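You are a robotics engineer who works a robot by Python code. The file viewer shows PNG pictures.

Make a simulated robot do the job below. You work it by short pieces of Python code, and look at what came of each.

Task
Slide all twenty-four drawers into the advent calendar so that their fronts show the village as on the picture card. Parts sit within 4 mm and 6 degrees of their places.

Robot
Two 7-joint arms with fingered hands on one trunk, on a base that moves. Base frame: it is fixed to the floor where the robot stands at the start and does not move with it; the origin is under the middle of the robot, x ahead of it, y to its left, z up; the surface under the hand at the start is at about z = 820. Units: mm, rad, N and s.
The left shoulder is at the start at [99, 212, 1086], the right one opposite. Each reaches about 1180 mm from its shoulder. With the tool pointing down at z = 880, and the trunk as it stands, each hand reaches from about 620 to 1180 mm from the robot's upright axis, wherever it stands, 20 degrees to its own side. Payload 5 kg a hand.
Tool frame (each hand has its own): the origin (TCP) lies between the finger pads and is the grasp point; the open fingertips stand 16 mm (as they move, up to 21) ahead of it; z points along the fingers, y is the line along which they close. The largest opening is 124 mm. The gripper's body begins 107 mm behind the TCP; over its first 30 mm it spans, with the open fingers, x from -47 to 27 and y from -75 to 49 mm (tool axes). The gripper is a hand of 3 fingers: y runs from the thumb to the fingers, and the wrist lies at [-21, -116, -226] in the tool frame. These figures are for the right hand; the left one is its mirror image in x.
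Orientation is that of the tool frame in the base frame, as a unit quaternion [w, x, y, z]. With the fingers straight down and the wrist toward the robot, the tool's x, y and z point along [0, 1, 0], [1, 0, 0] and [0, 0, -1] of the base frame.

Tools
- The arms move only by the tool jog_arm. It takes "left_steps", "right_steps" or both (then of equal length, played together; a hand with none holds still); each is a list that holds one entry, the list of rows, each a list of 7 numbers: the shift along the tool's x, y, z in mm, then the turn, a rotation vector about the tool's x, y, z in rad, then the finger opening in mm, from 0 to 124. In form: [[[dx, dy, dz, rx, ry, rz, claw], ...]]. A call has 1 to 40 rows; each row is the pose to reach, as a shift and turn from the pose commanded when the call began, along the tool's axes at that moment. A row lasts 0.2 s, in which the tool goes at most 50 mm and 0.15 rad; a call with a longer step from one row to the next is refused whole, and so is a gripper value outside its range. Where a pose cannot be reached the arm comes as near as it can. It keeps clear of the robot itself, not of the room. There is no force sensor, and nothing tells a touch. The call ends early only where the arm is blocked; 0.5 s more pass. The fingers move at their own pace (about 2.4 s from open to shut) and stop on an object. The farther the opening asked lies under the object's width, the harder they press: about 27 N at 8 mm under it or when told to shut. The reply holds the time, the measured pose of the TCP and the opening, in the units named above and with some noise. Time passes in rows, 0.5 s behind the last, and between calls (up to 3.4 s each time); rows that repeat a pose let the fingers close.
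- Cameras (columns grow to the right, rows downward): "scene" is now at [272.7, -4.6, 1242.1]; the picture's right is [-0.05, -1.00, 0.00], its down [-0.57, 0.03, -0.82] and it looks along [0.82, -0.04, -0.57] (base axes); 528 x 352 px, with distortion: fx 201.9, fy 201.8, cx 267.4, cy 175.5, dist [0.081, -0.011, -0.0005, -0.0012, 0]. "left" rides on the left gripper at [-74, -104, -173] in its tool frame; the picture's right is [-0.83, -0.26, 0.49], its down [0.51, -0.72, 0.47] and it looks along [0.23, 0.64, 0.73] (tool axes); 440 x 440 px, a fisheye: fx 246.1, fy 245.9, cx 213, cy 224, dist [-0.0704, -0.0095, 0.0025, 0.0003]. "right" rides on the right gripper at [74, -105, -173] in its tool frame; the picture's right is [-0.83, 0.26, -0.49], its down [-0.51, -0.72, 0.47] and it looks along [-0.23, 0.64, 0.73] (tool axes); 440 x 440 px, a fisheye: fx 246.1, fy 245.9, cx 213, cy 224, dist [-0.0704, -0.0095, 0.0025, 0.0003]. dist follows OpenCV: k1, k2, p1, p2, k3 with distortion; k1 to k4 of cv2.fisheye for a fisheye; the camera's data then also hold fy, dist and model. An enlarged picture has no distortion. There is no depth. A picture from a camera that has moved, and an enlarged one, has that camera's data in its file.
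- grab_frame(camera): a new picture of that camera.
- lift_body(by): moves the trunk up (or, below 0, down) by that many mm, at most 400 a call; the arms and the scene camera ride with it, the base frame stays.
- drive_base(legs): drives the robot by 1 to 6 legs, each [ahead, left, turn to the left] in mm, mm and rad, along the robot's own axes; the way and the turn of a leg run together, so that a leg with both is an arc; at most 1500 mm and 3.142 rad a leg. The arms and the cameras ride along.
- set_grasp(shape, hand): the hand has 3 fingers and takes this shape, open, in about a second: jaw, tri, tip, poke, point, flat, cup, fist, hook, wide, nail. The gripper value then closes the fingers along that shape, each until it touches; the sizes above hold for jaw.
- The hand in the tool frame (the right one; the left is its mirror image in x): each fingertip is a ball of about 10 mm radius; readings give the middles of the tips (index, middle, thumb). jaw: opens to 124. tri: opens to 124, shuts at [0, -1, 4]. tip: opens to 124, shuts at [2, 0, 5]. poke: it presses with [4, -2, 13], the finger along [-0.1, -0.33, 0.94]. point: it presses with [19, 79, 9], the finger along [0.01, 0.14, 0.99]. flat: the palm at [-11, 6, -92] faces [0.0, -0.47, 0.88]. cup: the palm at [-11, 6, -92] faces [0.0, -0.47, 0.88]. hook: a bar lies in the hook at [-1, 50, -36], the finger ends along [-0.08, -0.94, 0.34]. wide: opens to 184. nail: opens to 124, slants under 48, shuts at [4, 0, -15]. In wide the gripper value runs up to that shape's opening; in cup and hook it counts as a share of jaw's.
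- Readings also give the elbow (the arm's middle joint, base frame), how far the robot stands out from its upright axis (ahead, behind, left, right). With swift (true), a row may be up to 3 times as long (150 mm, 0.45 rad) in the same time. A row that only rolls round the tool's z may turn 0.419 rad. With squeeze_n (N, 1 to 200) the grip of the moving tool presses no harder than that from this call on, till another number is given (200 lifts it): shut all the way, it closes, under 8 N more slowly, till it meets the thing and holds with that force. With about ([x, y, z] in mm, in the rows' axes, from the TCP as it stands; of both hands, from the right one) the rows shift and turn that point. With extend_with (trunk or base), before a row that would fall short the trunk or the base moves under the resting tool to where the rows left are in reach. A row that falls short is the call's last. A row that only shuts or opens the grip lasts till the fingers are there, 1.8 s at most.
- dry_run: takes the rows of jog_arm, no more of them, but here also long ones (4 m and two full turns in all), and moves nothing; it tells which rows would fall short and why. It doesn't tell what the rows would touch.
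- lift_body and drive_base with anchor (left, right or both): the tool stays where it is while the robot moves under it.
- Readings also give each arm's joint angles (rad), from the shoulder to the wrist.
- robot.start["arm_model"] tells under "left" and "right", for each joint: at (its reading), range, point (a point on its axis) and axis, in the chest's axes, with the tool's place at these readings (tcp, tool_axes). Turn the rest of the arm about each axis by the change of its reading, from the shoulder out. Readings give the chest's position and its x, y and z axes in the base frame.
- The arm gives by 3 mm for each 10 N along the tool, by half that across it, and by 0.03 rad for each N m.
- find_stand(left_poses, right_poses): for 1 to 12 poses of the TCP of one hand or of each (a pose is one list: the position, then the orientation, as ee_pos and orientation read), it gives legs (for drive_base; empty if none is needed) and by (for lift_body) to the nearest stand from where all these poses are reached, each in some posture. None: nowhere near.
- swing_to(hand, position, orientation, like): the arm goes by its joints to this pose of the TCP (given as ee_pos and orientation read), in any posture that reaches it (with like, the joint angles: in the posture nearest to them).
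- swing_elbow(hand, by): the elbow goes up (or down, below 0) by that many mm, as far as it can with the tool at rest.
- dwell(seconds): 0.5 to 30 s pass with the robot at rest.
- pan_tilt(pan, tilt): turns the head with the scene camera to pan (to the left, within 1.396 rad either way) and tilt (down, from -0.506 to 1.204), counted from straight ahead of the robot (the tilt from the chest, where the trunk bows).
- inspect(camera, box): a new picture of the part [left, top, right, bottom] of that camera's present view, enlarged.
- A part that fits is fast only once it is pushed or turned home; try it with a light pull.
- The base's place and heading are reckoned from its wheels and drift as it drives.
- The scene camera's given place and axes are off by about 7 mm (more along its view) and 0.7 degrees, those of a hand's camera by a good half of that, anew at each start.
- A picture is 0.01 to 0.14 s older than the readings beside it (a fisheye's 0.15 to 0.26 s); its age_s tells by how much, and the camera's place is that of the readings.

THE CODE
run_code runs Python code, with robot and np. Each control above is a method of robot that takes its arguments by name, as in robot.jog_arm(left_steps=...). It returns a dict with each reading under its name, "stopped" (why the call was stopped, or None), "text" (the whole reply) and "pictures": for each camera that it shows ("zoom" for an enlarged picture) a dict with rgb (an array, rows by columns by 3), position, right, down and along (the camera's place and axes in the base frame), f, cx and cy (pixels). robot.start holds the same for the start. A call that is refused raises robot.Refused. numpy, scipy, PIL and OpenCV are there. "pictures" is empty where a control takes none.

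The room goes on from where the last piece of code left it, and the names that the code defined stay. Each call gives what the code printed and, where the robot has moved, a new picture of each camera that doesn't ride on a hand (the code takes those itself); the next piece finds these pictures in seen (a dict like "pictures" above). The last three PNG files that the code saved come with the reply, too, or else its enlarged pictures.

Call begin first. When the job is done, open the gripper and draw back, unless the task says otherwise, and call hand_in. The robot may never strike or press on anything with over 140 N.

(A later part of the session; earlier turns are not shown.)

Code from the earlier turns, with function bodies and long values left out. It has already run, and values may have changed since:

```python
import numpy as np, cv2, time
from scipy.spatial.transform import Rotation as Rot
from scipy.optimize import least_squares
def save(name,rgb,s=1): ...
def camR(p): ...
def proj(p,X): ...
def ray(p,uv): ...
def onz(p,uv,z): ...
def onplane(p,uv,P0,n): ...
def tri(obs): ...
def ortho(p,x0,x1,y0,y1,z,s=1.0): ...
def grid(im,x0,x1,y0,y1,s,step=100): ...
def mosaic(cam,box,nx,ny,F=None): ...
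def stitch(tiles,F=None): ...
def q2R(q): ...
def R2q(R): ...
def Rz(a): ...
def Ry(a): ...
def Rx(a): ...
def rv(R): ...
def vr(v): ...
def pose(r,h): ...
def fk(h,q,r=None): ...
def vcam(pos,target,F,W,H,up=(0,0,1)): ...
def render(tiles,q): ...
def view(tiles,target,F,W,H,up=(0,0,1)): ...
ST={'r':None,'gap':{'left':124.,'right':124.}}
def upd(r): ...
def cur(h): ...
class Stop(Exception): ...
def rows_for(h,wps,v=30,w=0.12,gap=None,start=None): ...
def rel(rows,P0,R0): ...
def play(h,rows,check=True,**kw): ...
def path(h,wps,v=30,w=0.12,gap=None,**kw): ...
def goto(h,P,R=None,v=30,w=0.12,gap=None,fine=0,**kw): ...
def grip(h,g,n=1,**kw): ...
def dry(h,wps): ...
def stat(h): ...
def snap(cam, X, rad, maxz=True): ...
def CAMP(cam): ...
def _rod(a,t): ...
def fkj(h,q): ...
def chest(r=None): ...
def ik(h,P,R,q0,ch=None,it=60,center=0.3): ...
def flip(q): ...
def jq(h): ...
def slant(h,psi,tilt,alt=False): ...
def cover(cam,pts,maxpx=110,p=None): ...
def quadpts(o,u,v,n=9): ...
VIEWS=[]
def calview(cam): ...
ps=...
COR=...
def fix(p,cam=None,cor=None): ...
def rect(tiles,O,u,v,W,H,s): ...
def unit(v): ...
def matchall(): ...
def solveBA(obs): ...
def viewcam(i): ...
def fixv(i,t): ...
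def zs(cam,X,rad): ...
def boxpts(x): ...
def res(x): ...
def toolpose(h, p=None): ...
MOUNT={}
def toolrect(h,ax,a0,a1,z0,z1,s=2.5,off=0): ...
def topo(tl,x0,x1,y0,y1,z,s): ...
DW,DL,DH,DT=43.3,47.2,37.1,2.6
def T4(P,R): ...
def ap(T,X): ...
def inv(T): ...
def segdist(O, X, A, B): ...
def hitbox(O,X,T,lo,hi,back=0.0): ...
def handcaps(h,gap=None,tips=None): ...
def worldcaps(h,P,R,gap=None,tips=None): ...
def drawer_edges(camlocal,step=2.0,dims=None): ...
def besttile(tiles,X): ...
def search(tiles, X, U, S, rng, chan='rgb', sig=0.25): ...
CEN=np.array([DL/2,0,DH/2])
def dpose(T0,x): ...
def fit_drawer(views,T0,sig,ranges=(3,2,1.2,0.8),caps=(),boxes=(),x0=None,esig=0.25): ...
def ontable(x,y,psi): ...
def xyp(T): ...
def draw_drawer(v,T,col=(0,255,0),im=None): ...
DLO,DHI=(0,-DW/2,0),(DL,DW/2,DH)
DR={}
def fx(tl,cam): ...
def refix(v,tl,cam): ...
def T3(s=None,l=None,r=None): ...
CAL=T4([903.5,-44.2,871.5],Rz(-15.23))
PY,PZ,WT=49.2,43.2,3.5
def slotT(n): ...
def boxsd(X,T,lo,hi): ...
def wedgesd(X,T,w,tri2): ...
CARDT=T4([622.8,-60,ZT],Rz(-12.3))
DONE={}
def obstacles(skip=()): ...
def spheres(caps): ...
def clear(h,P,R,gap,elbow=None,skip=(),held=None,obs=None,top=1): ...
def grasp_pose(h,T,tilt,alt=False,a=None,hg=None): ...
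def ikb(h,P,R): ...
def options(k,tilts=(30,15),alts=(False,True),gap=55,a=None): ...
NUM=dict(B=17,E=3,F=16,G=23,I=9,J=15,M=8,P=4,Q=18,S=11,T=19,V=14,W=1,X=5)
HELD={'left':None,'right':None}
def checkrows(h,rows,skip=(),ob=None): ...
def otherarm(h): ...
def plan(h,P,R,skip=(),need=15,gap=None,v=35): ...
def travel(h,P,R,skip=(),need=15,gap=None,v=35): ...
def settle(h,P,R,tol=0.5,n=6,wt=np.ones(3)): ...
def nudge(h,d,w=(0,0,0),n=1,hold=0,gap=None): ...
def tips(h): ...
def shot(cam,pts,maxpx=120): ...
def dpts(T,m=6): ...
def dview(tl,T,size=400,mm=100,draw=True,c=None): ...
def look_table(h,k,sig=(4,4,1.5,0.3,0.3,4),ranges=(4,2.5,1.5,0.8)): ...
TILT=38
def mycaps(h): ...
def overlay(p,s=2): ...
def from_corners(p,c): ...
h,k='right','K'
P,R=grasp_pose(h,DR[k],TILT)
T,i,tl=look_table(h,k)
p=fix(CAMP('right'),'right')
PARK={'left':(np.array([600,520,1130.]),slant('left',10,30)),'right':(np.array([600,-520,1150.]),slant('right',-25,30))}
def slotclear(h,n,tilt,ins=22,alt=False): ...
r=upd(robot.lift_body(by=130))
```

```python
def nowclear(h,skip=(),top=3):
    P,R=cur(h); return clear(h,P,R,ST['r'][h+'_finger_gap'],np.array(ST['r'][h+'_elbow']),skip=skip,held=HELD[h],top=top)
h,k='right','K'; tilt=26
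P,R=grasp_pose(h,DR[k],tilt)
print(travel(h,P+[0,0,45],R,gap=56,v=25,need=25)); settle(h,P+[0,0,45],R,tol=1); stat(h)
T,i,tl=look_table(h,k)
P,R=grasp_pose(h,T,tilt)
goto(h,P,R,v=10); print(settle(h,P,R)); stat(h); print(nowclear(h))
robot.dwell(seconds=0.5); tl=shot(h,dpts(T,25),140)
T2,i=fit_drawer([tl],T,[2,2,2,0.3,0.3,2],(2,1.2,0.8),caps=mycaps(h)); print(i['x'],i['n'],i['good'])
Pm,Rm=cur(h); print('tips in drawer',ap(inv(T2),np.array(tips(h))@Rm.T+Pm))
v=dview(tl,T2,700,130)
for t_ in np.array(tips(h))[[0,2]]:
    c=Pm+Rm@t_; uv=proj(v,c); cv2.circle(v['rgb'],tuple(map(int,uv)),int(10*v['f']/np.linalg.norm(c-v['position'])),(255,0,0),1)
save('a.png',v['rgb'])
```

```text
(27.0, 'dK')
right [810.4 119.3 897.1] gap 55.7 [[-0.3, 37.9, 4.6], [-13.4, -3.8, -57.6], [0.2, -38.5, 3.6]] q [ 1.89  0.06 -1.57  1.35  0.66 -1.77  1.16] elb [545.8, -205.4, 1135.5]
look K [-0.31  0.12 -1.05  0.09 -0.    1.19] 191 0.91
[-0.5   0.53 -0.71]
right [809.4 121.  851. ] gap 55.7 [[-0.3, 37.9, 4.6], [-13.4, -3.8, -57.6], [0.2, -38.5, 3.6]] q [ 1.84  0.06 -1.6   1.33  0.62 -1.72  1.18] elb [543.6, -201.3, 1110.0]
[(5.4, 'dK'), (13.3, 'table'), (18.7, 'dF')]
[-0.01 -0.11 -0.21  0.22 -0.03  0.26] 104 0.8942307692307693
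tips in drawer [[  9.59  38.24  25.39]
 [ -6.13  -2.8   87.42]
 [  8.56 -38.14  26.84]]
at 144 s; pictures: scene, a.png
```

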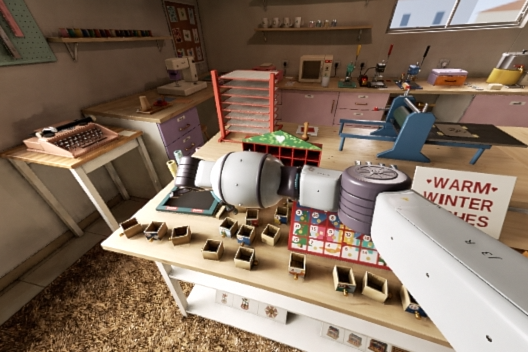

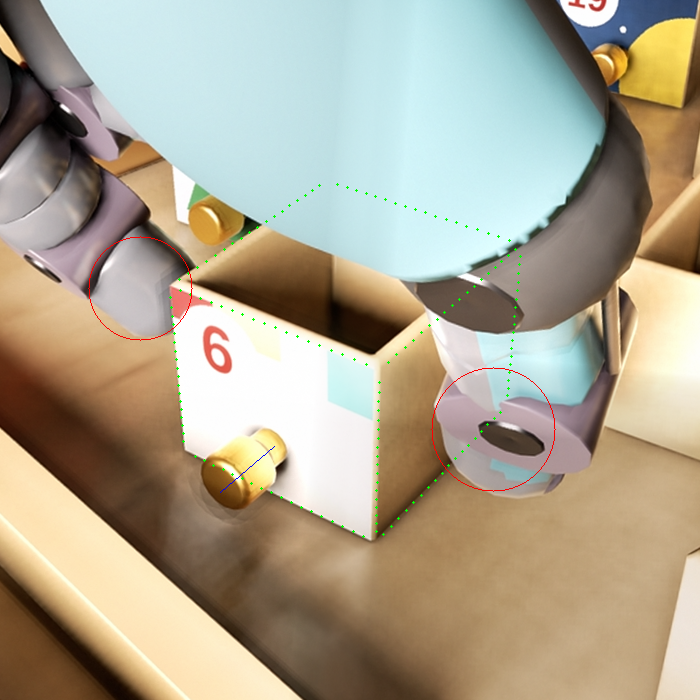

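```python
r=grip(h,30,squeeze_n=12); r=grip(h,30,n=3); stat(h)
def camtool(h,t):
    # tool pose that goes with a (corrected) picture of this hand's camera
    return T4(t['position'],camR(t))@inv(CAMT[h])
def rawcam(h): 
    p=CAMP(h); return T4(p['position'],camR(p))
MT={'right':T4([75.2,-105.8,-173.7],MOUNT['right'][1]),'left':T4([-74.7,-105.7,-173.4],MOUNT['left'][1])}
def inhand(h,T0,sig=(2,2,2,3,5,3),ranges=(2.5,1.5,0.8),extra=()):
    tl=shot(h,dpts(T0,10),140)
    T,i=fit_drawer([tl]+list(extra),T0,sig,ranges,caps=mycaps(h)); return T,i,tl
robot.dwell(seconds=0.5)
T3_,i,tl=inhand(h,T2); print('closed',i['x'],i['n'],i['good'])
G=inv(T4(*cur(h)))@T3_; HELD[h]=G; Told=DR.pop(k)
goto(h,cur(h)[0]+[0,0,70],R,v=12); robot.dwell(seconds=0.5); stat(h)
T4_,i,tl=inhand(h,T4(*cur(h))@G); print('lifted',i['x'],i['n'],i['good']); print('euler',Rot.from_matrix(T4_[:3,:3]).as_euler('ZYX',degrees=True))
HELD[h]=inv(T4(*cur(h)))@T4_
sc=shot('scene',dpts(T4_,30))
save('a.png',np.hstack([dview(tl,T4_,600,110)['rgb'],dview(sc,T4_,600,110)['rgb']]))
```

```text
right [809.4 121.2 850.9] gap 39.9 [[0.5, 28.6, 4.5], [-12.3, -3.4, -71.4], [0.1, -29.5, 2.9]] q [ 1.84  0.06 -1.6   1.33  0.62 -1.72  1.18] elb [543.6, -201.3, 1110.0]
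closed [-0.15 -0.97 -0.    0.42  0.1   1.41] 90 0.8777777777777778
right [809.8 122.1 921.9] gap 39.9 [[0.5, 28.6, 4.5], [-12.3, -3.4, -71.4], [0.1, -29.5, 2.9]] q [ 1.91  0.07 -1.54  1.38  0.67 -1.79  1.14] elb [549.6, -208.8, 1145.1]
lifted [ 0.12 -0.69  0.2   0.07 -0.12  0.28] 89 0.898876404494382
euler [-92.06   0.08   1.3 ]
at 149 s; pictures: scene, a.png
```

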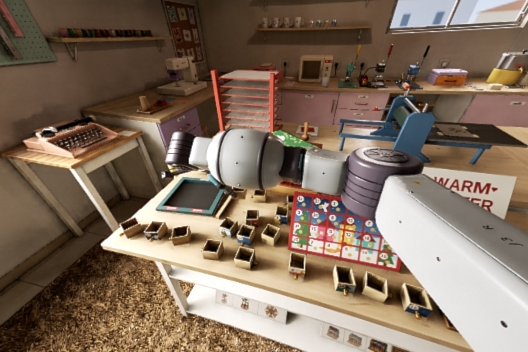

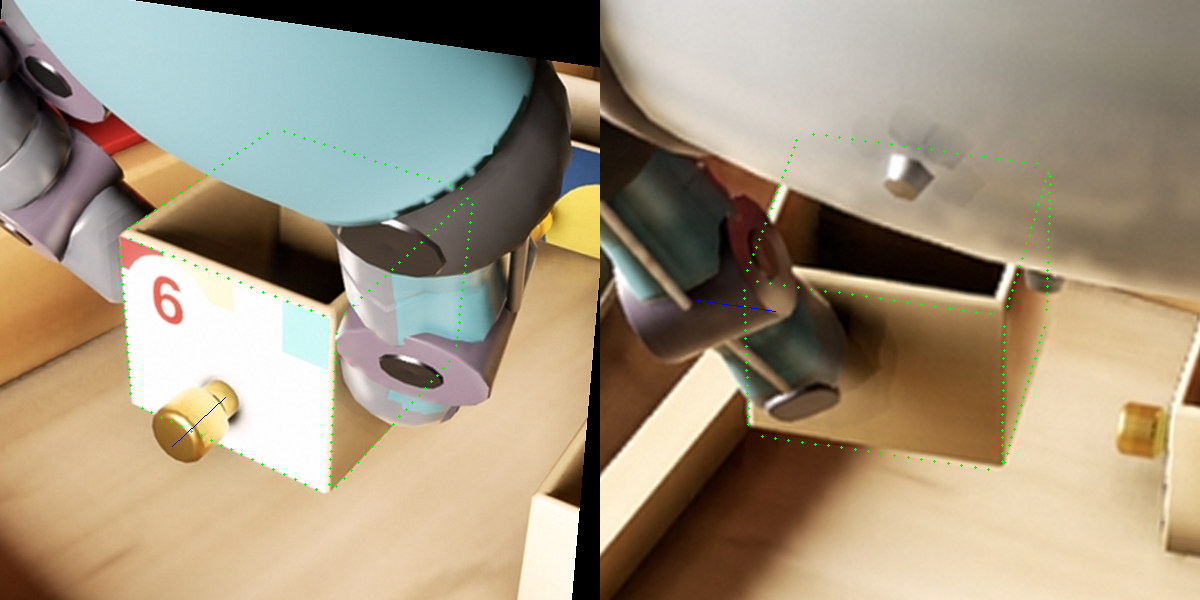

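```python
lib11 = r'''
def cal_edges():
    E=[]; t=WT/2
    for c in range(7):
        for r in range(4):
            for z in np.linspace(WT+r*PZ+4,(r+1)*PZ-4,6):
                for s in(1,-1): E.append([0,(3-c)*PY+s*t,z,0,0,1,0,-s,0])
    for r in range(5):
        for c in range(6):
            for y in np.linspace((3-c)*PY-t-4,(2-c)*PY+t+4,7):
                for s in(1,-1): E.append([0,y,t+r*PZ+s*t,0,1,0,0,0,-s])
    return np.array(E,float)
CE=cal_edges()
def fit_cal(tiles,C0,centre,caps=(),boxes=(),ranges=(2.8,1.6,0.8),sig=(3,3,3,0.4,0.4,0.4),rad=130):
    x=np.zeros(6); sig=np.array(sig,float); centre=np.array(centre,float); O=np.array(tiles[0]['position'])
    mk=lambda x:C0@T4(centre+x[:3],vr(np.radians(x[3:])))@T4(-centre,np.eye(3))
    E=CE[np.linalg.norm(CE[:,:3]-centre,axis=1)<rad]; X=ap(C0,E[:,:3]); k=besttile(tiles,X)>=0
    for a,b,r in list(caps)+[(ap(C0@slotT(n),[-5,0,11.5]),ap(C0@slotT(n),[-11,0,11.5]),6.0) for n in DONE]: k&=segdist(O,X,a,b)>r+2
    for B,lo,hi in list(boxes)+[(DR[j],DLO,DHI) for j in DR]: k&=~hitbox(O,X,B,np.array(lo)-2,np.array(hi)+2)
    k&=wedgesd(O+(X-O)[None]*np.linspace(0.03,1,60)[:,None,None],CARDT,312,[(-1,0),(89,171),(118,0)]).min(0)>2
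    E=E[k]
    for rng in ranges:
        C=mk(x); Y,N,wt,off=search(tiles,ap(C,E[:,:3]),E[:,3:6]@C[:3,:3].T,E[:,6:9]@C[:3,:3].T,rng,'red',sig=max(0.25,rng*0.15))
        def res(x): return np.r_[((ap(mk(x),E[:,:3])-Y)*N).sum(1)*np.sqrt(wt),x/sig*0.5]
        x=least_squares(res,x,loss='cauchy',f_scale=max(0.25,rng*0.25)).x
    e=((ap(mk(x),E[:,:3])-Y)*N).sum(1); good=(wt>0.15)&(np.abs(e)<0.45)
    return mk(x),dict(x=x,n=len(E),good=float(good.mean()),E=E,e=e,wt=wt)
def draw_cal(v,C,E):
    for p in proj(v,ap(C,E[:,:3])): cv2.circle(v['rgb'],(int(round(p[0])),int(round(p[1]))),1,(0,255,255),-1)
def calpts(n,rad=100):
    S=slotT(n)[:3,3]+[0,0,20]; G=np.array([[0,y,z] for y in np.linspace(-149,149,13) for z in np.linspace(0,176,9)]); return ap(CAL,G[np.linalg.norm(G-S,axis=1)<rad])
def eul(T): return Rot.from_matrix(T[:3,:3]).as_euler('ZYX',degrees=True)
def look_slot(h,n,Cp=None):
    robot.dwell(seconds=0.5); TP=T4(*cur(h)); T0=TP@HELD[h]
    tl=shot(h,dpts(T0,8),140); tc=shot(h,calpts(n),170)
    T,i=fit_drawer([tl],T0,(1.5,1.5,1.5,2,3,2),(2,1.2,0.8),caps=mycaps(h))
    C,j=fit_cal(tc,CAL if Cp is None else Cp,slotT(n)[:3,3]+[0,0,20],caps=mycaps(h),boxes=[(T,DLO,DHI)])
    L=inv(C@slotT(n))@T
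    print('hand',i['x'],i['n'],round(i['good'],2),'| cal',j['x'],j['n'],round(j['good'],2))
    print(' rear in slot',ap(L,[DL,0,0]),'yaw/pitch/roll',eul(L))
    v=dview(tl+tc,T,600,200); draw_cal(v,C,j['E'])
    return T,C,i,j,v,TP
'''
open('lib11.py','w').write(lib11); exec(lib11)
n=6
def toolfor(h,Td): A=Td@inv(HELD[h]); return A[:3,3],A[:3,:3]
P,R=toolfor(h,CAL@slotT(n)@T4([-DL-30,0,12],np.eye(3)))
print(travel(h,P,R,v=25,need=20)); stat(h); print(nowclear(h))
P,R=toolfor(h,CAL@slotT(n)@T4([-DL-8,0,1.3],np.eye(3)))
goto(h,P,R,v=8); print(settle(h,P,R)); print(nowclear(h))
T,C,i,j,v,TP=look_slot(h,n)
sc=shot('scene',dpts(T,50))
save('a.png',np.hstack([v['rgb'],dview(sc,T,600,160)['rgb']]))
```

```text
(23.0, 'plinth')
right [829.2 -48.6 917.1] gap 39.9 [[0.5, 28.6, 4.5], [-12.3, -3.4, -71.4], [0.1, -29.5, 2.9]] q [ 1.98  0.7  -1.64  1.73  1.17 -0.75 -0.24] elb [464.1, -489.9, 1179.4]
[(23.7, 'plinth'), (28.0, 'dT'), (30.2, 'cal')]
[-1.82  0.97 -0.67]
[(4.2, 'plinth'), (9.9, 'cal'), (9.9, 'gable')]
hand [-1.22  1.7  -1.57 -1.46  0.78 -0.84] 99 0.56 | cal [-0.49  0.75 -1.66  0.16 -0.17  0.22] 154 0.92
 rear in slot [-11.01   0.69   0.5 ] yaw/pitch/roll [-0.93  0.85 -1.59]
at 156 s; pictures: scene, a.png
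```

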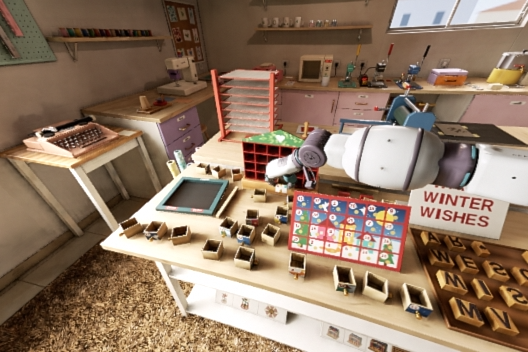

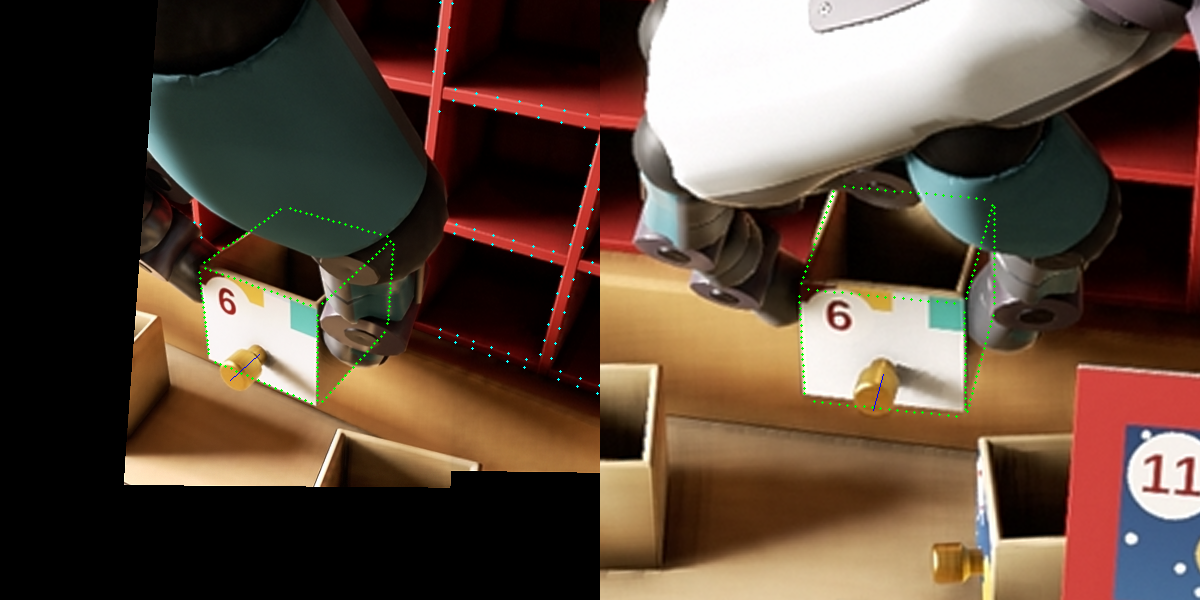

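```python
print('tips in drawer (lift fit)',ap(inv(HELD[h]),np.array(tips(h)))[[0,2]].ravel())
src=open('lib8.py').read().replace("add((0,w,H),(L,w,H),(0,-1,0),1,1); add((0,-w,H),(L,-w,H),(0,1,0),1,1); add((0,w,H),(0,-w,H),(1,0,0),1,1); add((L,w,H),(L,-w,H),(-1,0,0),1,1)","add((0,w,H),(L,w,H),Z,1,1); add((0,-w,H),(L,-w,H),Z,1,1); add((0,w,H),(0,-w,H),Z,1,1); add((L,w,H),(L,-w,H),Z,1,1)")
open('lib8.py','w').write(src); exec(src)
TP=T4(*cur(h)); T0=TP@HELD[h]; tl=shot(h,dpts(T0,8),140)
T,i=fit_drawer([tl],T0,(0.3,0.3,0.3,1,1.5,1),(1.2,0.8,0.8),caps=mycaps(h)); print(i['x'],i['n'],i['good'])
print('hand cam: rear in slot',ap(inv(C@slotT(n))@T,[DL,0,0]),eul(inv(C@slotT(n))@T))
sc=shot('scene',dpts(T,8),90); sc2=shot('scene',calpts(n,130),100)
arm=worldcaps(h,*cur(h),tips=tips(h)); P,R=cur(h); w=P+R@[-21,-116,-226]; arm.append((w,np.array(ST['r'][h+'_elbow']),78))
Ts,i2=fit_drawer([sc],T,(2,2,2,0.7,0.7,0.7),(2.5,1.5,0.8),caps=arm); Cs,j2=fit_cal(sc2,CAL,slotT(n)[:3,3],caps=arm,boxes=[(T,DLO,DHI)],sig=(1,3,3,0.2,0.2,0.2),rad=200)
print(i2['x'],i2['good'],j2['x'],j2['n'],j2['good']); print('scene cam: rear in slot',ap(inv(Cs@slotT(n))@Ts,[DL,0,0]),eul(inv(Cs@slotT(n))@Ts))
v2=dview(sc+sc2,Ts,700,180); draw_cal(v2,Cs,j2['E'])
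save('a.png',np.hstack([dview(tl,T,700,80)['rgb'],v2['rgb']]))
```

```text
tips in drawer (lift fit) [  9.53  31.07  24.67   7.36 -26.95  27.37]
[ 0.68  0.88 -0.02 -0.04 -0.64  0.15] 88 0.3181818181818182
hand cam: rear in slot [-8.64  0.75  2.62] [ 0.08 -0.56 -0.17]
[-2.16  0.71  0.6  -0.86  1.42 -1.4 ] 0.8333333333333334 [ 0.37  0.21 -0.16  0.04 -0.07  0.02] 134 0.8208955223880597
scene cam: rear in slot [-12.09   1.16   1.1 ] [-1.13  0.75 -0.91]
at 156 s; pictures: a.png
```

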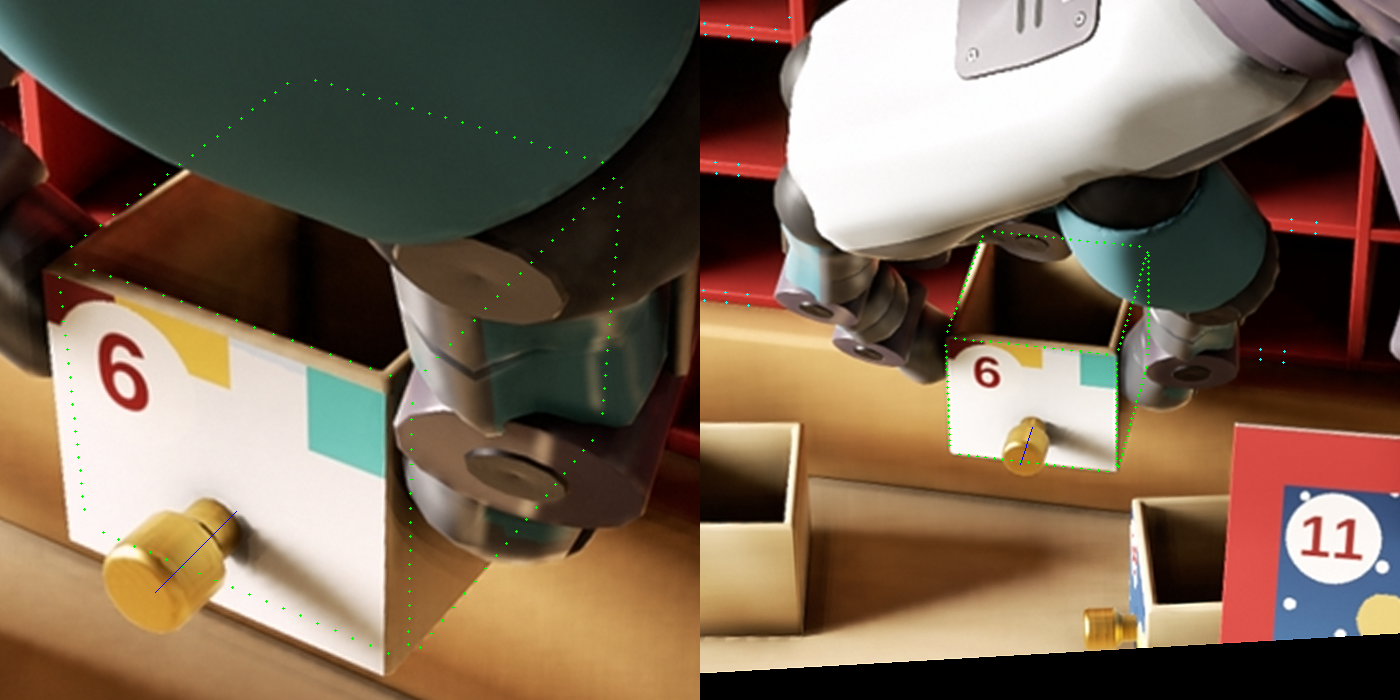

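```python
def camintool(h,t): P,R=cur(h); return R.T@(t['position']-P), rv(R.T@camR(t)@MOUNT[h][1].T)*1000
print(camintool(h,CAMP(h)),camintool(h,tl[0]))
r=upd(robot.dwell(seconds=0.5)); stat(h); print(camintool(h,CAMP(h)))
for V,(P,R) in zip(VIEWS[:8],ps): print(R.T@(V['raw']['position']-np.array(P)), rv(R.T@camR(V['raw'])@MOUNT[h][1].T)*1000)
P,R=cur(h); T0=T4(P,R)@HELD[h]; tl=shot(h,dpts(T0,25),160)
T,i=fit_drawer([tl],T0,(3,3,3,2,2,2),(4,2.5,1.5,0.8,0.8),caps=mycaps(h)); print(i['x'],i['n'],i['good'])
print('tips in drawer',ap(inv(T),np.array(tips(h))@R.T+P)[[0,2]].ravel())
v=dview(tl,T,700,110)
for t_ in np.array(tips(h))[[0,2]]:
    c=P+R@t_; uv=proj(v,c); cv2.circle(v['rgb'],tuple(map(int,uv)),int(10*v['f']/np.linalg.norm(c-v['position'])),(255,0,0),1)
save('a.png',v['rgb'])
```

```text
(array([  73.85, -105.55, -173.22]), array([-1.83,  1.97, -0.51])) (array([  74.22, -108.76, -171.73]), array([-4.89,  3.3 ,  1.21]))
right [849.6 -51.9 905.3] gap 39.9 [[0.5, 28.6, 4.5], [-12.3, -3.4, -71.4], [0.1, -29.5, 2.9]] q [ 1.98  0.67 -1.65  1.65  1.22 -0.72 -0.32] elb [470.7, -480.4, 1179.9]
(array([  74.  , -105.48, -173.19]), array([-1.87,  1.92, -0.49]))
[  73.17 -104.98 -174.46] [-0.91  0.11  4.71]
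[  71.3  -104.99 -176.14] [ 4.45  8.14 -6.78]
[  75.64 -104.66 -174.49] [3.11 2.32 7.68]
[  71.76 -109.62 -174.41] [-3.86  1.97 -3.46]
[  73.9  -106.21 -171.04] [-4.09 -5.29  2.19]
[  73.68 -105.64 -177.1 ] [-0.36  6.25  3.59]
[  72.32 -105.66 -174.06] [-10.96   1.66  -1.12]
[  71.55 -102.55 -175.1 ] [6.75 3.23 4.78]
[-1.28  1.85 -1.81 -1.13  0.86 -1.34] 104 0.8942307692307693
tips in drawer [ 10.01  28.76  26.85   9.17 -29.34  28.39]
at 157 s; pictures: scene, a.png
```

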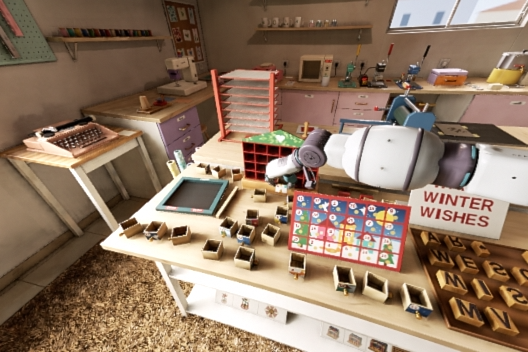

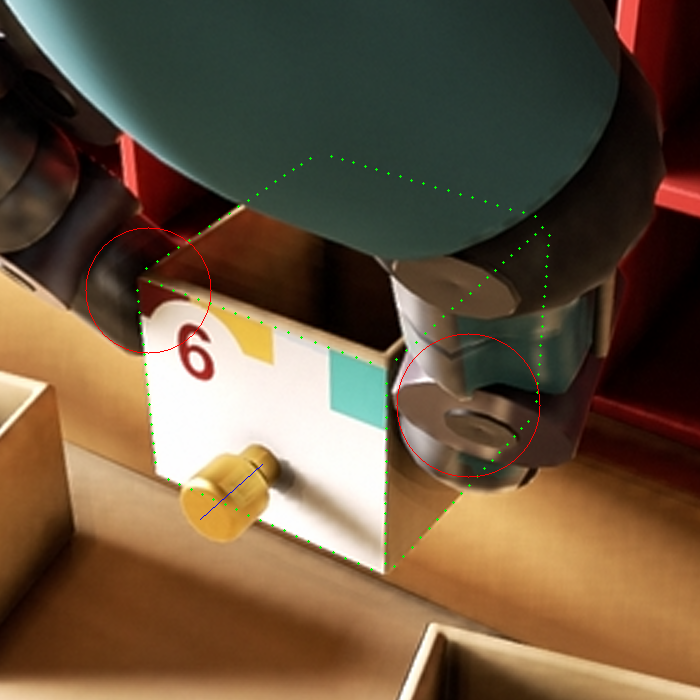

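```python
HELD[h]=inv(T4(*cur(h)))@T
def tcpcam(h):
    p=CAMP(h); P,R=cur(h); Pf,Rf,_=fk(h,jq(h),ST['r']); Rc=camR(p)
    return Rc.T@(P-p['position']), rv(R.T@Rc@MOUNT[h][1].T)*1000, Rc.T@(Pf-p['position']), rv(Rf.T@Rc@MOUNT[h][1].T)*1000
print(MOUNT[h][1].T@-MOUNT[h][0])
xin=CAL[:3,0]
for d,w in((-10*xin+[0,0,10],(0,0,0)),([0,0,1],(0,0,0.004)),([0,0,20],(0,0,0.004)),(-10*xin+[0,0,40],(0,0.1,0.1)),([0,10,40],(0.1,0,-0.2)),([0,0,-2],(0.003,0,0))):
    nudge(h,d,w,n=4); a=tcpcam(h); upd(robot.dwell(seconds=0.5)); b=tcpcam(h); print(a[0],*b)
    tl=shot(h,dpts(T4(*cur(h))@HELD[h],8),140); T,i=fit_drawer([tl],T4(*cur(h))@HELD[h],(3,3,3,2,2,2),(4,2.5,1.5,0.8,0.8),caps=mycaps(h)); Tc=inv(T4(tl[0]['position'],camR(tl[0])))@T; print('     ',i['x'],round(i['good'],2),'in cam',ap(Tc,CEN))
print('left',*tcpcam('left'))
```

```text
[  5.1   43.72 213.05]
[  4.11  43.99 211.44] [  4.18  44.02 211.38] [0.81 1.71 0.16] [  3.5   44.35 213.  ] [-0.63  2.52  1.46]
      [-0.15  0.29 -0.31 -0.13  0.03 -0.14] 0.88 in cam [  3.41  54.07 227.72]
[  3.88  43.13 212.66] [  3.92  43.13 212.66] [1.68 2.02 2.86] [  3.06  44.14 212.57] [-1.13  0.99 -0.74]
      [-0.09 -1.09  0.34 -0.14  0.12 -0.29] 0.9 in cam [  3.38  54.08 227.82]
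[  3.93  43.22 211.84] [  3.86  43.21 211.76] [-0.94  2.56  0.84] [  1.84  43.99 212.02] [-0.43  0.42  1.45]
      [ 0.37 -0.36 -0.17 -0.08  0.08 -0.17] 0.93 in cam [  3.32  54.07 227.87]
[  3.63  42.07 212.55] [  3.65  41.96 212.57] [-0.33  1.27  2.16] [  4.25  43.55 213.55] [-0.59  0.81  0.91]
      [ 0.53 -1.97  0.26  0.22  0.19 -0.96] 0.94 in cam [  3.11  54.   227.52]
[  3.17  43.45 212.08] [  3.16  43.3  211.99] [1.15 1.57 1.13] [  3.88  43.25 213.19] [2.07 2.3  1.87]
      [ 0.38 -0.27  0.15 -0.07  0.32 -0.75] 0.95 in cam [  2.91  54.01 228.02]
[  2.46  42.21 213.23] [  2.53  42.11 213.22] [-0.37 -1.79  1.81] [  3.24  43.91 213.07] [-0.18 -0.4   0.8 ]
      [ 0.8  -1.85  1.4  -0.07  0.05 -0.83] 0.94 in cam [  3.04  54.02 227.78]
left [ -1.22  44.7  210.  ] [ 2.13  0.93 -0.11] [ -1.86  44.31 211.46] [2.52 0.03 0.32]
at 167 s; pictures: scene, 490_zoom.png, 496_zoom.png, 502_zoom.png
```

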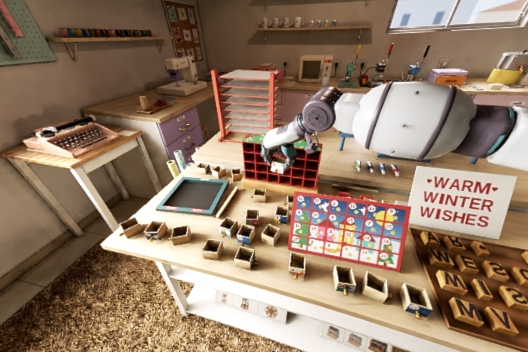

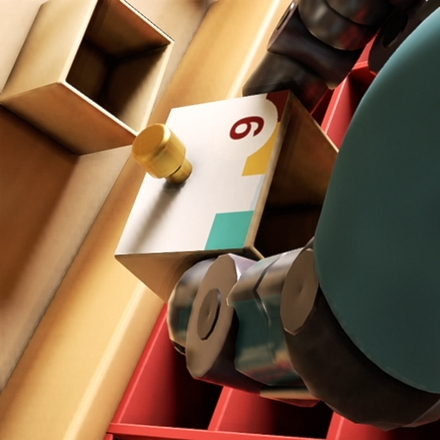

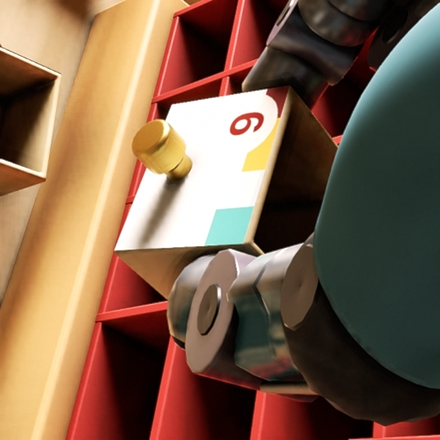

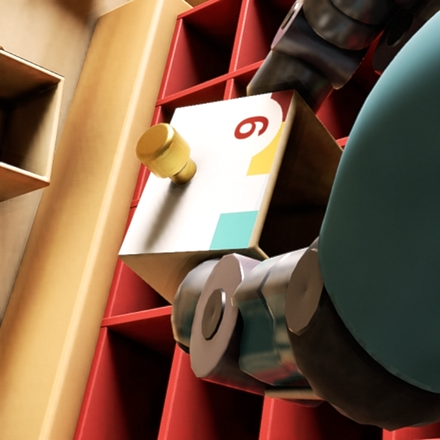

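```python
P,R=toolfor(h,CAL@slotT(n)@T4([-DL-40,0,30],np.eye(3))); goto(h,P,R,v=15); robot.dwell(seconds=0.5)
cmd=np.zeros(3); log=[]; Cp=CAL
for s in range(12):
    d=np.zeros(3) if s==0 else (2*xin if s<7 else (np.array([0,0,1.]) if s<10 else CAL[:3,1]*1.0))
    nudge(h,d,n=2,hold=2); cmd=cmd+d
    tc=shot(h,calpts(n,110),200); TP=T4(*cur(h)); C,j=fit_cal(tc,Cp,slotT(n)[:3,3]+[0,0,20],caps=mycaps(h),boxes=[(TP@HELD[h],DLO,DHI)]); Cp=C
    tcpc=ap(T4(tc[0]['position'],camR(tc[0])),[3.5,43,212]); 
    log.append(np.r_[cmd@CAL[:3,:3],ap(inv(CAL),TP[:3,3]),ap(inv(CAL),tcpc),ap(inv(C),tcpc)])
log=np.array(log); log-=log[0]
for l in log: print(l[:3],'read',l[3:6]-l[:3],'cam',l[6:9]-l[:3],'seen',l[9:]-l[:3])
```

```text
[0. 0. 0.] read [0. 0. 0.] cam [0. 0. 0.] seen [0. 0. 0.]
[ 2. -0.  0.] read [-0.94 -1.99 -0.7 ] cam [ 0.24 -1.49  0.75] seen [-0.25 -0.83 -1.14]
[ 4. -0.  0.] read [-0.94 -1.34 -0.2 ] cam [-1.47  0.47 -0.29] seen [-1.01 -0.66 -0.6 ]
[ 6. -0.  0.] read [-0.51 -1.51  0.1 ] cam [-1.22 -1.7  -0.71] seen [-0.67 -1.   -0.74]
[ 8. -0.  0.] read [-1.57 -2.29  0.1 ] cam [-0.66 -1.09 -0.99] seen [-1.41 -1.74 -0.84]
[10. -0.  0.] read [-2.05 -1.78 -0.2 ] cam [-0.48 -1.72 -0.12] seen [-0.66 -1.04 -0.93]
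[12. -0.  0.] read [-1.07 -1.69  0.  ] cam [-1.36 -1.95 -0.58] seen [-0.79 -1.7  -1.1 ]
[12. -0.  1.] read [-1.87 -1.8  -0.5 ] cam [-1.51 -1.83  0.16] seen [-0.87 -1.71 -1.2 ]
[12. -0.  2.] read [-0.56 -1.65 -0.4 ] cam [-1.38 -1.56  0.59] seen [-0.7  -1.72 -0.95]
[12. -0.  3.] read [-0.78 -2.75  0.6 ] cam [-2.44 -1.68 -0.53] seen [-0.44 -1.6  -1.09]
[12.  1.  3.] read [-2.07 -2.44  0.2 ] cam [-1.22 -1.42  2.03] seen [-0.84 -1.61 -0.02]
[12.  2.  3.] read [-0.81 -2.37  1.3 ] cam [-0.71 -1.56  0.17] seen [-0.36 -1.57 -0.26]
at 180 s; pictures: scene, 536_zoom.png, 539_zoom.png, 542_zoom.png
```

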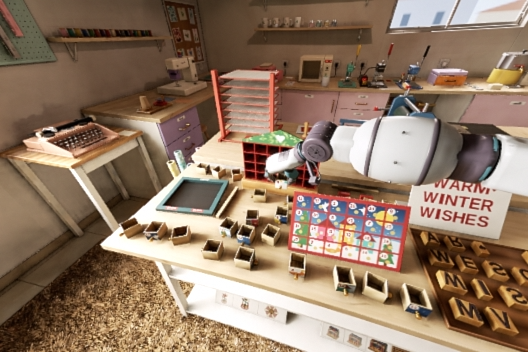

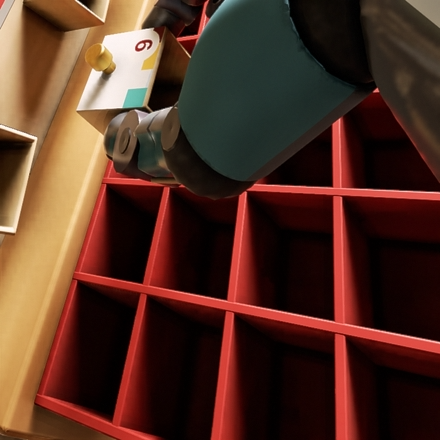

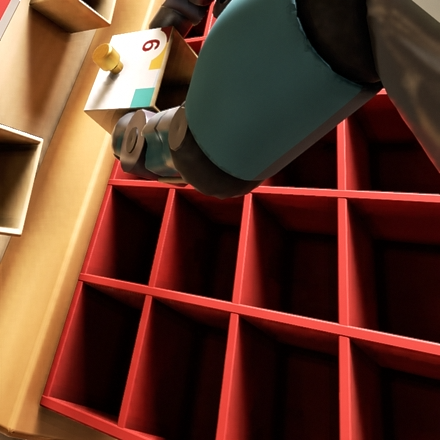

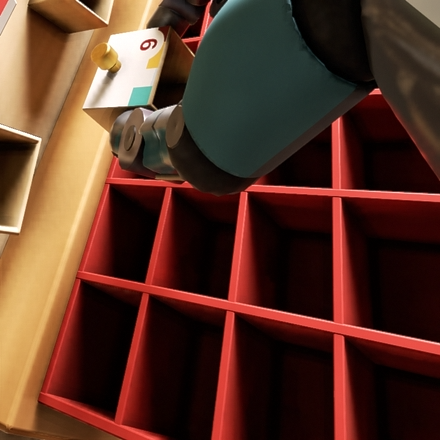

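```python
lib12 = r'''
def camT(t): return T4(t['position'],camR(t))
def set_ct(h,tc,rot):
    c=COR[h]; CT[h]=inv(T4(c[:3],vr(c[3:]/1000)))@T4(tc,MOUNT[h][1].T@vr(-np.array(rot)/1000))
def vtool(h,t): return camT(t)@CT[h]
def vcaps(h,t): A=vtool(h,t); return worldcaps(h,A[:3,3],A[:3,:3],tips=tips(h))[:-4]
def relmove(h,As,v=6,w=0.06,hold=1,gap=None,**kw):
    # As: list of 4x4 poses in the tool's present frame
    if isinstance(As,np.ndarray) and As.ndim==2: As=[As]
    rows=rows_for(h,[(A[:3,3],A[:3,:3]) for A in As],v,w,gap,start=(np.zeros(3),np.eye(3))); rows+=rows[-1:]*hold
    P0,R0=cur(h); Pc,Rc=np.zeros(3),np.eye(3)
    for i in range(0,len(rows),40):
        ch=rows[i:i+40]; r=upd(robot.jog_arm(**{h+'_steps':[rel(ch,Pc,Rc)]},**kw)); Pc,Rc=ch[-1][:2]; ST['gap'][h]=ch[-1][2]
        if r['stopped']: print('STOPPED',r['stopped'],r['text'][:300]); raise Stop()
    e=cur(h)[0]-(P0+R0@Pc)
    if np.linalg.norm(e)>6+0.01*np.linalg.norm(Pc): print('LARGE MISS',e,r['text'][:300]); raise Stop()
    return e
def see_held(h,wide=False):
    T0=T4(*cur(h))@HELD[h]; tl=shot(h,dpts(T0,9),150); TP=vtool(h,tl[0]); T0=TP@HELD[h]
    T,i=fit_drawer([tl],T0,(1.5,1.5,1.5,2,3,2),(3.5,2.2,1.3,0.8,0.8) if wide else (1.8,1.2,0.8),caps=vcaps(h,tl[0]))
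    if i['good']<0.7 and not wide:
        T2,i2=fit_drawer([tl],T0,(3,3,3,4,6,4),(5,3.5,2.2,1.3,0.8,0.8),caps=vcaps(h,tl[0]))
        if i2['score']>i['score']: T,i=T2,i2
    return T,i,tl,TP
def look_slot(h,n,verbose=True):
    T,i,tl,TP=see_held(h); tc=shot(h,calpts(n,105),200); cen=slotT(n)[:3,3]+[0,0,20]
    C,j=fit_cal(tc,CAL,cen,caps=vcaps(h,tl[0]),boxes=[(T,DLO,DHI)])
    if j['good']<0.6:
        for d in((0,2.5,0),(0,-2.5,0),(0,0,2.5),(0,0,-2.5)):
            C2,j2=fit_cal(tc,CAL@T4(d,np.eye(3)),cen,caps=vcaps(h,tl[0]),boxes=[(T,DLO,DHI)]); j2['x'][:3]+=d
            if j2['good']>j['good']: C,j=C2,j2
    S=C@slotT(n); L=inv(S)@T
    if verbose: print(f"  hand {i['x']} {i['good']:.2f} | cal {j['x'][:3]} {j['n']} {j['good']:.2f} | rear {ap(L,[DL,0,0])} ypr {eul(L)}")
    v=dview(tl+tc,T,450,150); draw_cal(v,C,j['E'])
    return dict(T=T,C=C,S=S,L=L,i=i,j=j,v=v,TP=TP,tl=tl)
ZG=1.35
def align(h,n,x=-4,tries=5):
    for it in range(tries):
        s=look_slot(h,n)
        if s['i']['good']<0.55 or s['j']['good']<0.55 or s['j']['n']<40: print('POOR FIT'); save('a.png',s['v']['rgb'],1.5); raise Stop()
        HELD[h]=inv(s['TP'])@s['T']; rear=ap(s['L'],[DL,0,0]); a=eul(s['L'])
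        if abs(rear[1])<0.4 and abs(rear[2]-ZG)<0.4 and np.abs(a).max()<0.7 and rear[0]>x-3: return s
        xx=min(x,rear[0]+8) if rear[0]<x-1 else min(rear[0]+0.3,-2)
        relmove(h,inv(s['TP'])@s['S']@T4([xx-DL,0,ZG],np.eye(3))@inv(HELD[h]),v=3,hold=2)
    return look_slot(h,n)
'''
open('lib12.py','w').write(lib12); exec(lib12)
CT={}; set_ct('right',[3.6,43.2,212.2],[0.3,1.3,1.2]); set_ct('left',[-1.6,44.5,210.9],[1.5,0.4,0])
print(inv(CT['right'])[:3,3],inv(CT['left'])[:3,3])
T,i,tl,TP=see_held(h,True); HELD[h]=inv(TP)@T; print(i['x'],i['good'],'tips in drawer',ap(inv(HELD[h]),np.array(tips(h)))[[0,2]].ravel())
P,R=toolfor(h,CAL@slotT(n)@T4([-DL-22,0,6],np.eye(3))); goto(h,P,R,v=10)
P,R=toolfor(h,CAL@slotT(n)@T4([-DL-12,0,2],np.eye(3))); goto(h,P,R,v=5); robot.dwell(seconds=0.5)
s=align(h,n); print(nowclear(h))
sc=shot('scene',dpts(s['T'],30)); save('a.png',np.hstack([s['v']['rgb'],dview(sc,s['T'],450,130,False)['rgb']]))
```

```text
[  74.4  -108.92 -172.46] [ -75.91 -101.14 -170.18]
[ 0.23 -0.6   0.13 -0.09  0.34 -0.59] 0.9207920792079208 tips in drawer [  9.43  29.21  26.68   9.41 -29.6   27.23]
  hand [ 0.25  0.14  0.35 -0.44 -0.32  0.77] 0.89 | cal [ 0.62  0.39 -1.53] 162 0.94 | rear [-12.27   0.44   3.81] ypr [ 0.49 -0.48 -0.92]
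  hand [-0.02 -0.1   0.12 -0.02 -0.01 -0.03] 0.93 | cal [ 0.68 -1.76 -0.38] 147 0.80 | rear [-4.75 -0.05  0.84] ypr [0.54 0.08 0.14]
  hand [-0.18  0.05 -0.33  0.26  0.12 -0.47] 0.92 | cal [ 2.08  0.37 -2.1 ] 152 0.82 | rear [-5.25  0.15  1.59] ypr [-0.78  0.16  0.42]
  hand [-0.04 -0.02 -0.07  0.08  0.06 -0.08] 0.91 | cal [ 1.37 -1.19 -2.28] 150 0.82 | rear [-4.12  0.26  1.42] ypr [-0.37  0.08  0.  ]
[(3.1, 'plinth'), (4.6, 'cal'), (4.6, 'gable')]
at 185 s; pictures: scene, a.png
```

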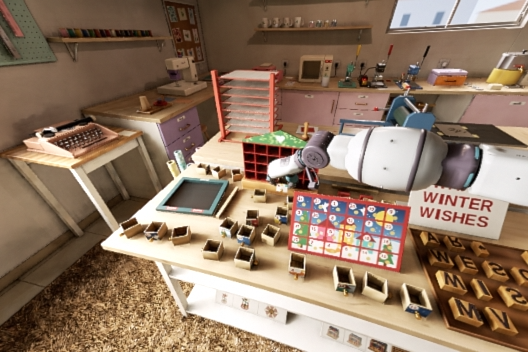

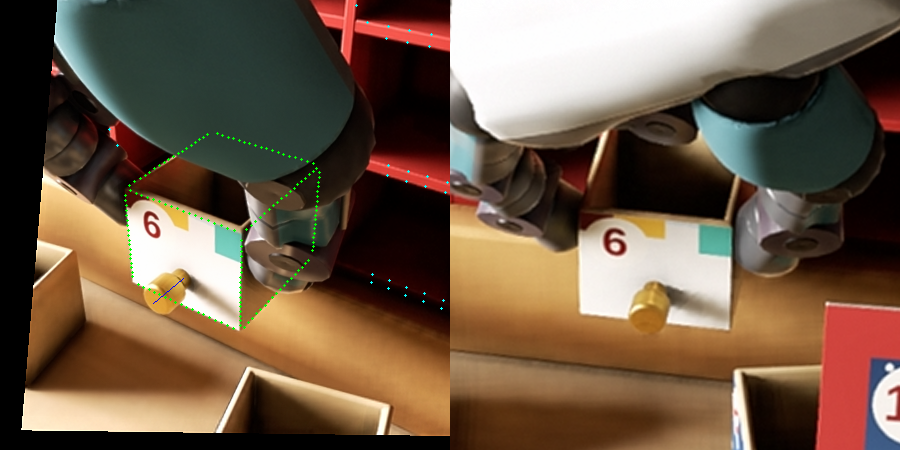

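```python
def advance(h,n,s,x,v=1.5):
    e=relmove(h,inv(s['TP'])@s['S']@T4([x-DL,0,ZG],np.eye(3))@inv(inv(s['TP'])@s['T']),v=v,hold=1); s2=look_slot(h,n); return s2
s=advance(h,n,s,4)
if ap(s['L'],[DL,0,0])[0]>2.2:
    s=advance(h,n,s,23,v=3)
print(nowclear(h))
sc=shot('scene',dpts(s['T'],30)); save('a.png',np.hstack([s['v']['rgb'],dview(sc,s['T'],450,130,False)['rgb']]))
```

```text
hand [-0.15 -0.09 -0.08  0.13  0.18 -0.3 ] 0.92 | cal [ 1.28 -0.19 -2.56] 142 0.85 | rear [ 3.87 -0.51  0.94] ypr [-0.28  0.33  0.11]
  hand [-0.35 -0.43 -0.14 -0.11  0.84 -0.71] 0.91 | cal [ 1.8  -0.18 -0.51] 144 0.83 | rear [22.06 -0.56  0.62] ypr [-0.29  0.86 -0.09]
[(-23.4, 'cal'), (0.0, 'gable'), (0.0, 'gable2')]
at 188 s; pictures: scene, a.png
```

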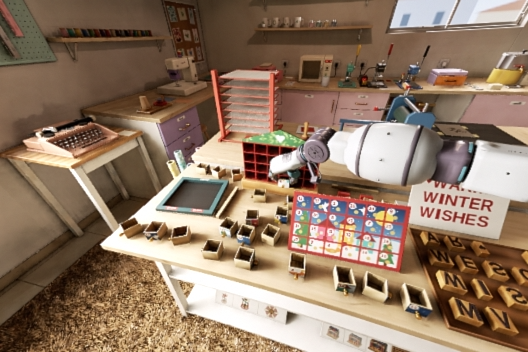

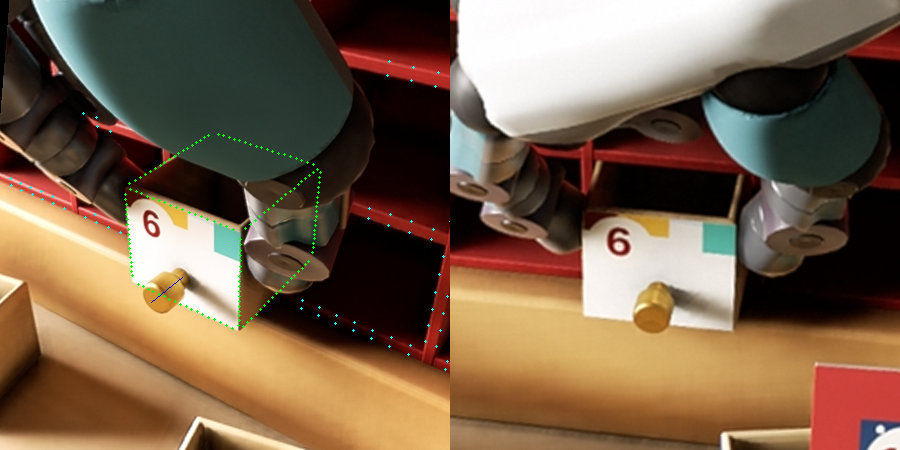

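```python
def release(h,n,s,back=42):
    grip(h,51); grip(h,51,n=1); Td=s['T']; HELD[h]=None
    d=s['TP'][:3,:3].T@(-back*s['S'][:3,0]); relmove(h,T4(d,np.eye(3)),v=7)
    return Td
def see_slot(h,n,T0,sig=(3,1,2,1,5,2),ranges=(4,2.5,1.5,0.8)):
    tl=shot(h,dpts(T0,9),150); TP=vtool(h,tl[0]); tc=shot(h,calpts(n,105),200); cen=slotT(n)[:3,3]+[0,0,20]
    C,j=fit_cal(tc,CAL,cen,caps=vcaps(h,tl[0]),boxes=[(T0,DLO,DHI)]); S=C@slotT(n)
    return tl,tc,TP,C,S,j
Lin=s['L'].copy(); Td=release(h,n,s); stat(h)
tl,tc,TP,C,S,j=see_slot(h,n,Td)
best=None
for pit in(0,-4,-7):
    T0=S@T4([0,0,0],Ry(pit))@T4([Lin[0,3],0,0],np.eye(3))
    T,i=fit_drawer([tl],T0,(3,1,1,1,3,2),(2.5,1.5,0.8),caps=vcaps(h,tl[0]),boxes=[(C,(0,-150,0),(60,150,180))]); print(pit,i['x'],i['n'],i['good'],i['score'])
    if best is None or i['score']>best[1]['score']: best=(T,i)
T,i=best; L=inv(S)@T; print(L[:3,3],eul(L),'knob end',ap(L,[-16,0,11.5]))
sc=shot('scene',dpts(T,30)); save('a.png',np.hstack([dview(tl+tc,T,600,110)['rgb'],dview(sc,T,600,130,False)['rgb']]))
```

```text
right [840.4 -52.5 905.3] gap 51.4 [[0.8, 34.3, 4.8], [-13.0, -3.5, -57.1], [0.2, -36.1, 4.2]] q [ 1.98  0.7  -1.67  1.69  1.22 -0.67 -0.34] elb [462.5, -491.0, 1181.4]
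0 [ 1.9   0.2   0.41  0.03  0.4  -0.17] 11 1.0 10.97269202325091
-4 [ 3.27  0.26  0.33  0.04  4.16 -0.17] 11 1.0 10.978588332573391
-7 [ 4.22  0.2   0.22  0.02  7.46 -0.16] 11 1.0 10.975034052308065
[-23.24   0.35   0.47] [-0.17  0.16  0.05] knob end [-39.21   0.39  12.02]
at 192 s; pictures: scene, a.png
```

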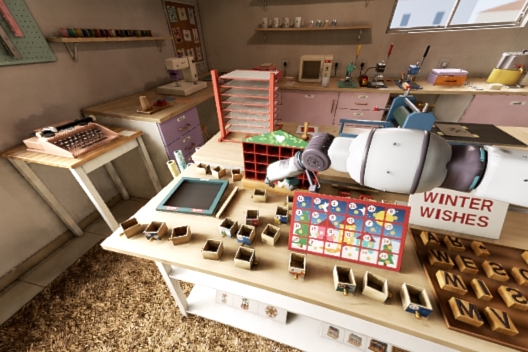

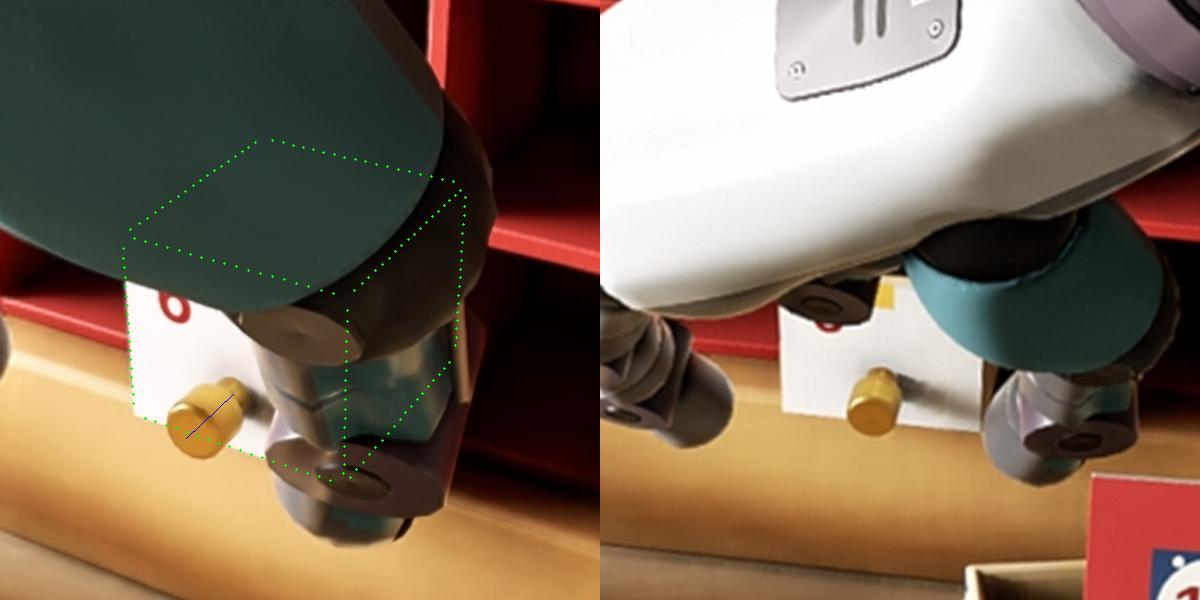

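```python
grip(h,0,squeeze_n=8); grip(h,0,n=2); stat(h)
tp=np.array(tips(h))[[0,2]]; mid=tp.mean(0)
def pushpose(S,Rtool,mid,xb,zb=13.0,yb=0): return T4(ap(S,[xb,yb,zb])-Rtool@mid,Rtool)
Rt=TP[:3,:3]
A0=pushpose(S,Rt,mid,-55); A1=pushpose(S,Rt,mid,-29); print(clear(h,A1[:3,3],Rt,0,np.array(ST['r'][h+'_elbow']),top=3))
relmove(h,inv(TP)@A0,v=6); relmove(h,inv(A0)@A1,v=3,hold=2)
tl,tc,TP,C,S,j=see_slot(h,n,S); print('balls in slot',ap(inv(S)@TP,tp).ravel(),j['good'])
v1=dview(tl+tc,S,500,110,False); sc=shot('scene',dpts(S,30)); v2=dview(sc,S,500,110,False)
A2=pushpose(S,Rt,mid,-45); A3=pushpose(S,Rt,mid,-45,75)
relmove(h,[inv(TP)@A2,inv(TP)@A3],v=10,hold=2)
tl,tc,TP,C,S,j=see_slot(h,n,S)
T,i=fit_drawer([tl],S@T4([-4,0,0],np.eye(3)),(4,1,0.1,0.1,0.1,1),(4,2.5,1.5,0.8),caps=vcaps(h,tl[0]),boxes=[(C,(0,-150,0),(60,150,180))]); L=inv(S)@T; print(i['n'],i['good'],j['good'],L[:3,3],eul(L))
save('a.png',np.hstack([v1['rgb'],v2['rgb'],dview(tl+tc,T,500,90)['rgb']]))
```

```text
right [842.9 -52.2 905.4] gap 0.1 [[2.7, 8.2, 6.3], [-12.2, -3.5, -68.9], [0.0, -6.7, 3.7]] q [ 1.98  0.7  -1.67  1.69  1.22 -0.67 -0.34] elb [462.5, -491.0, 1181.4]
[(1.4, 'card'), (12.1, 'plinth'), (18.7, 'cal')]
balls in slot [-33.34   7.89  10.16 -31.96  -6.99  13.75] 0.9044585987261147
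58 0.9655172413793104 0.8961748633879781 [-6.7   0.62  0.01] [-1.91  0.02 -0.  ]
at 202 s; pictures: scene, a.png
```

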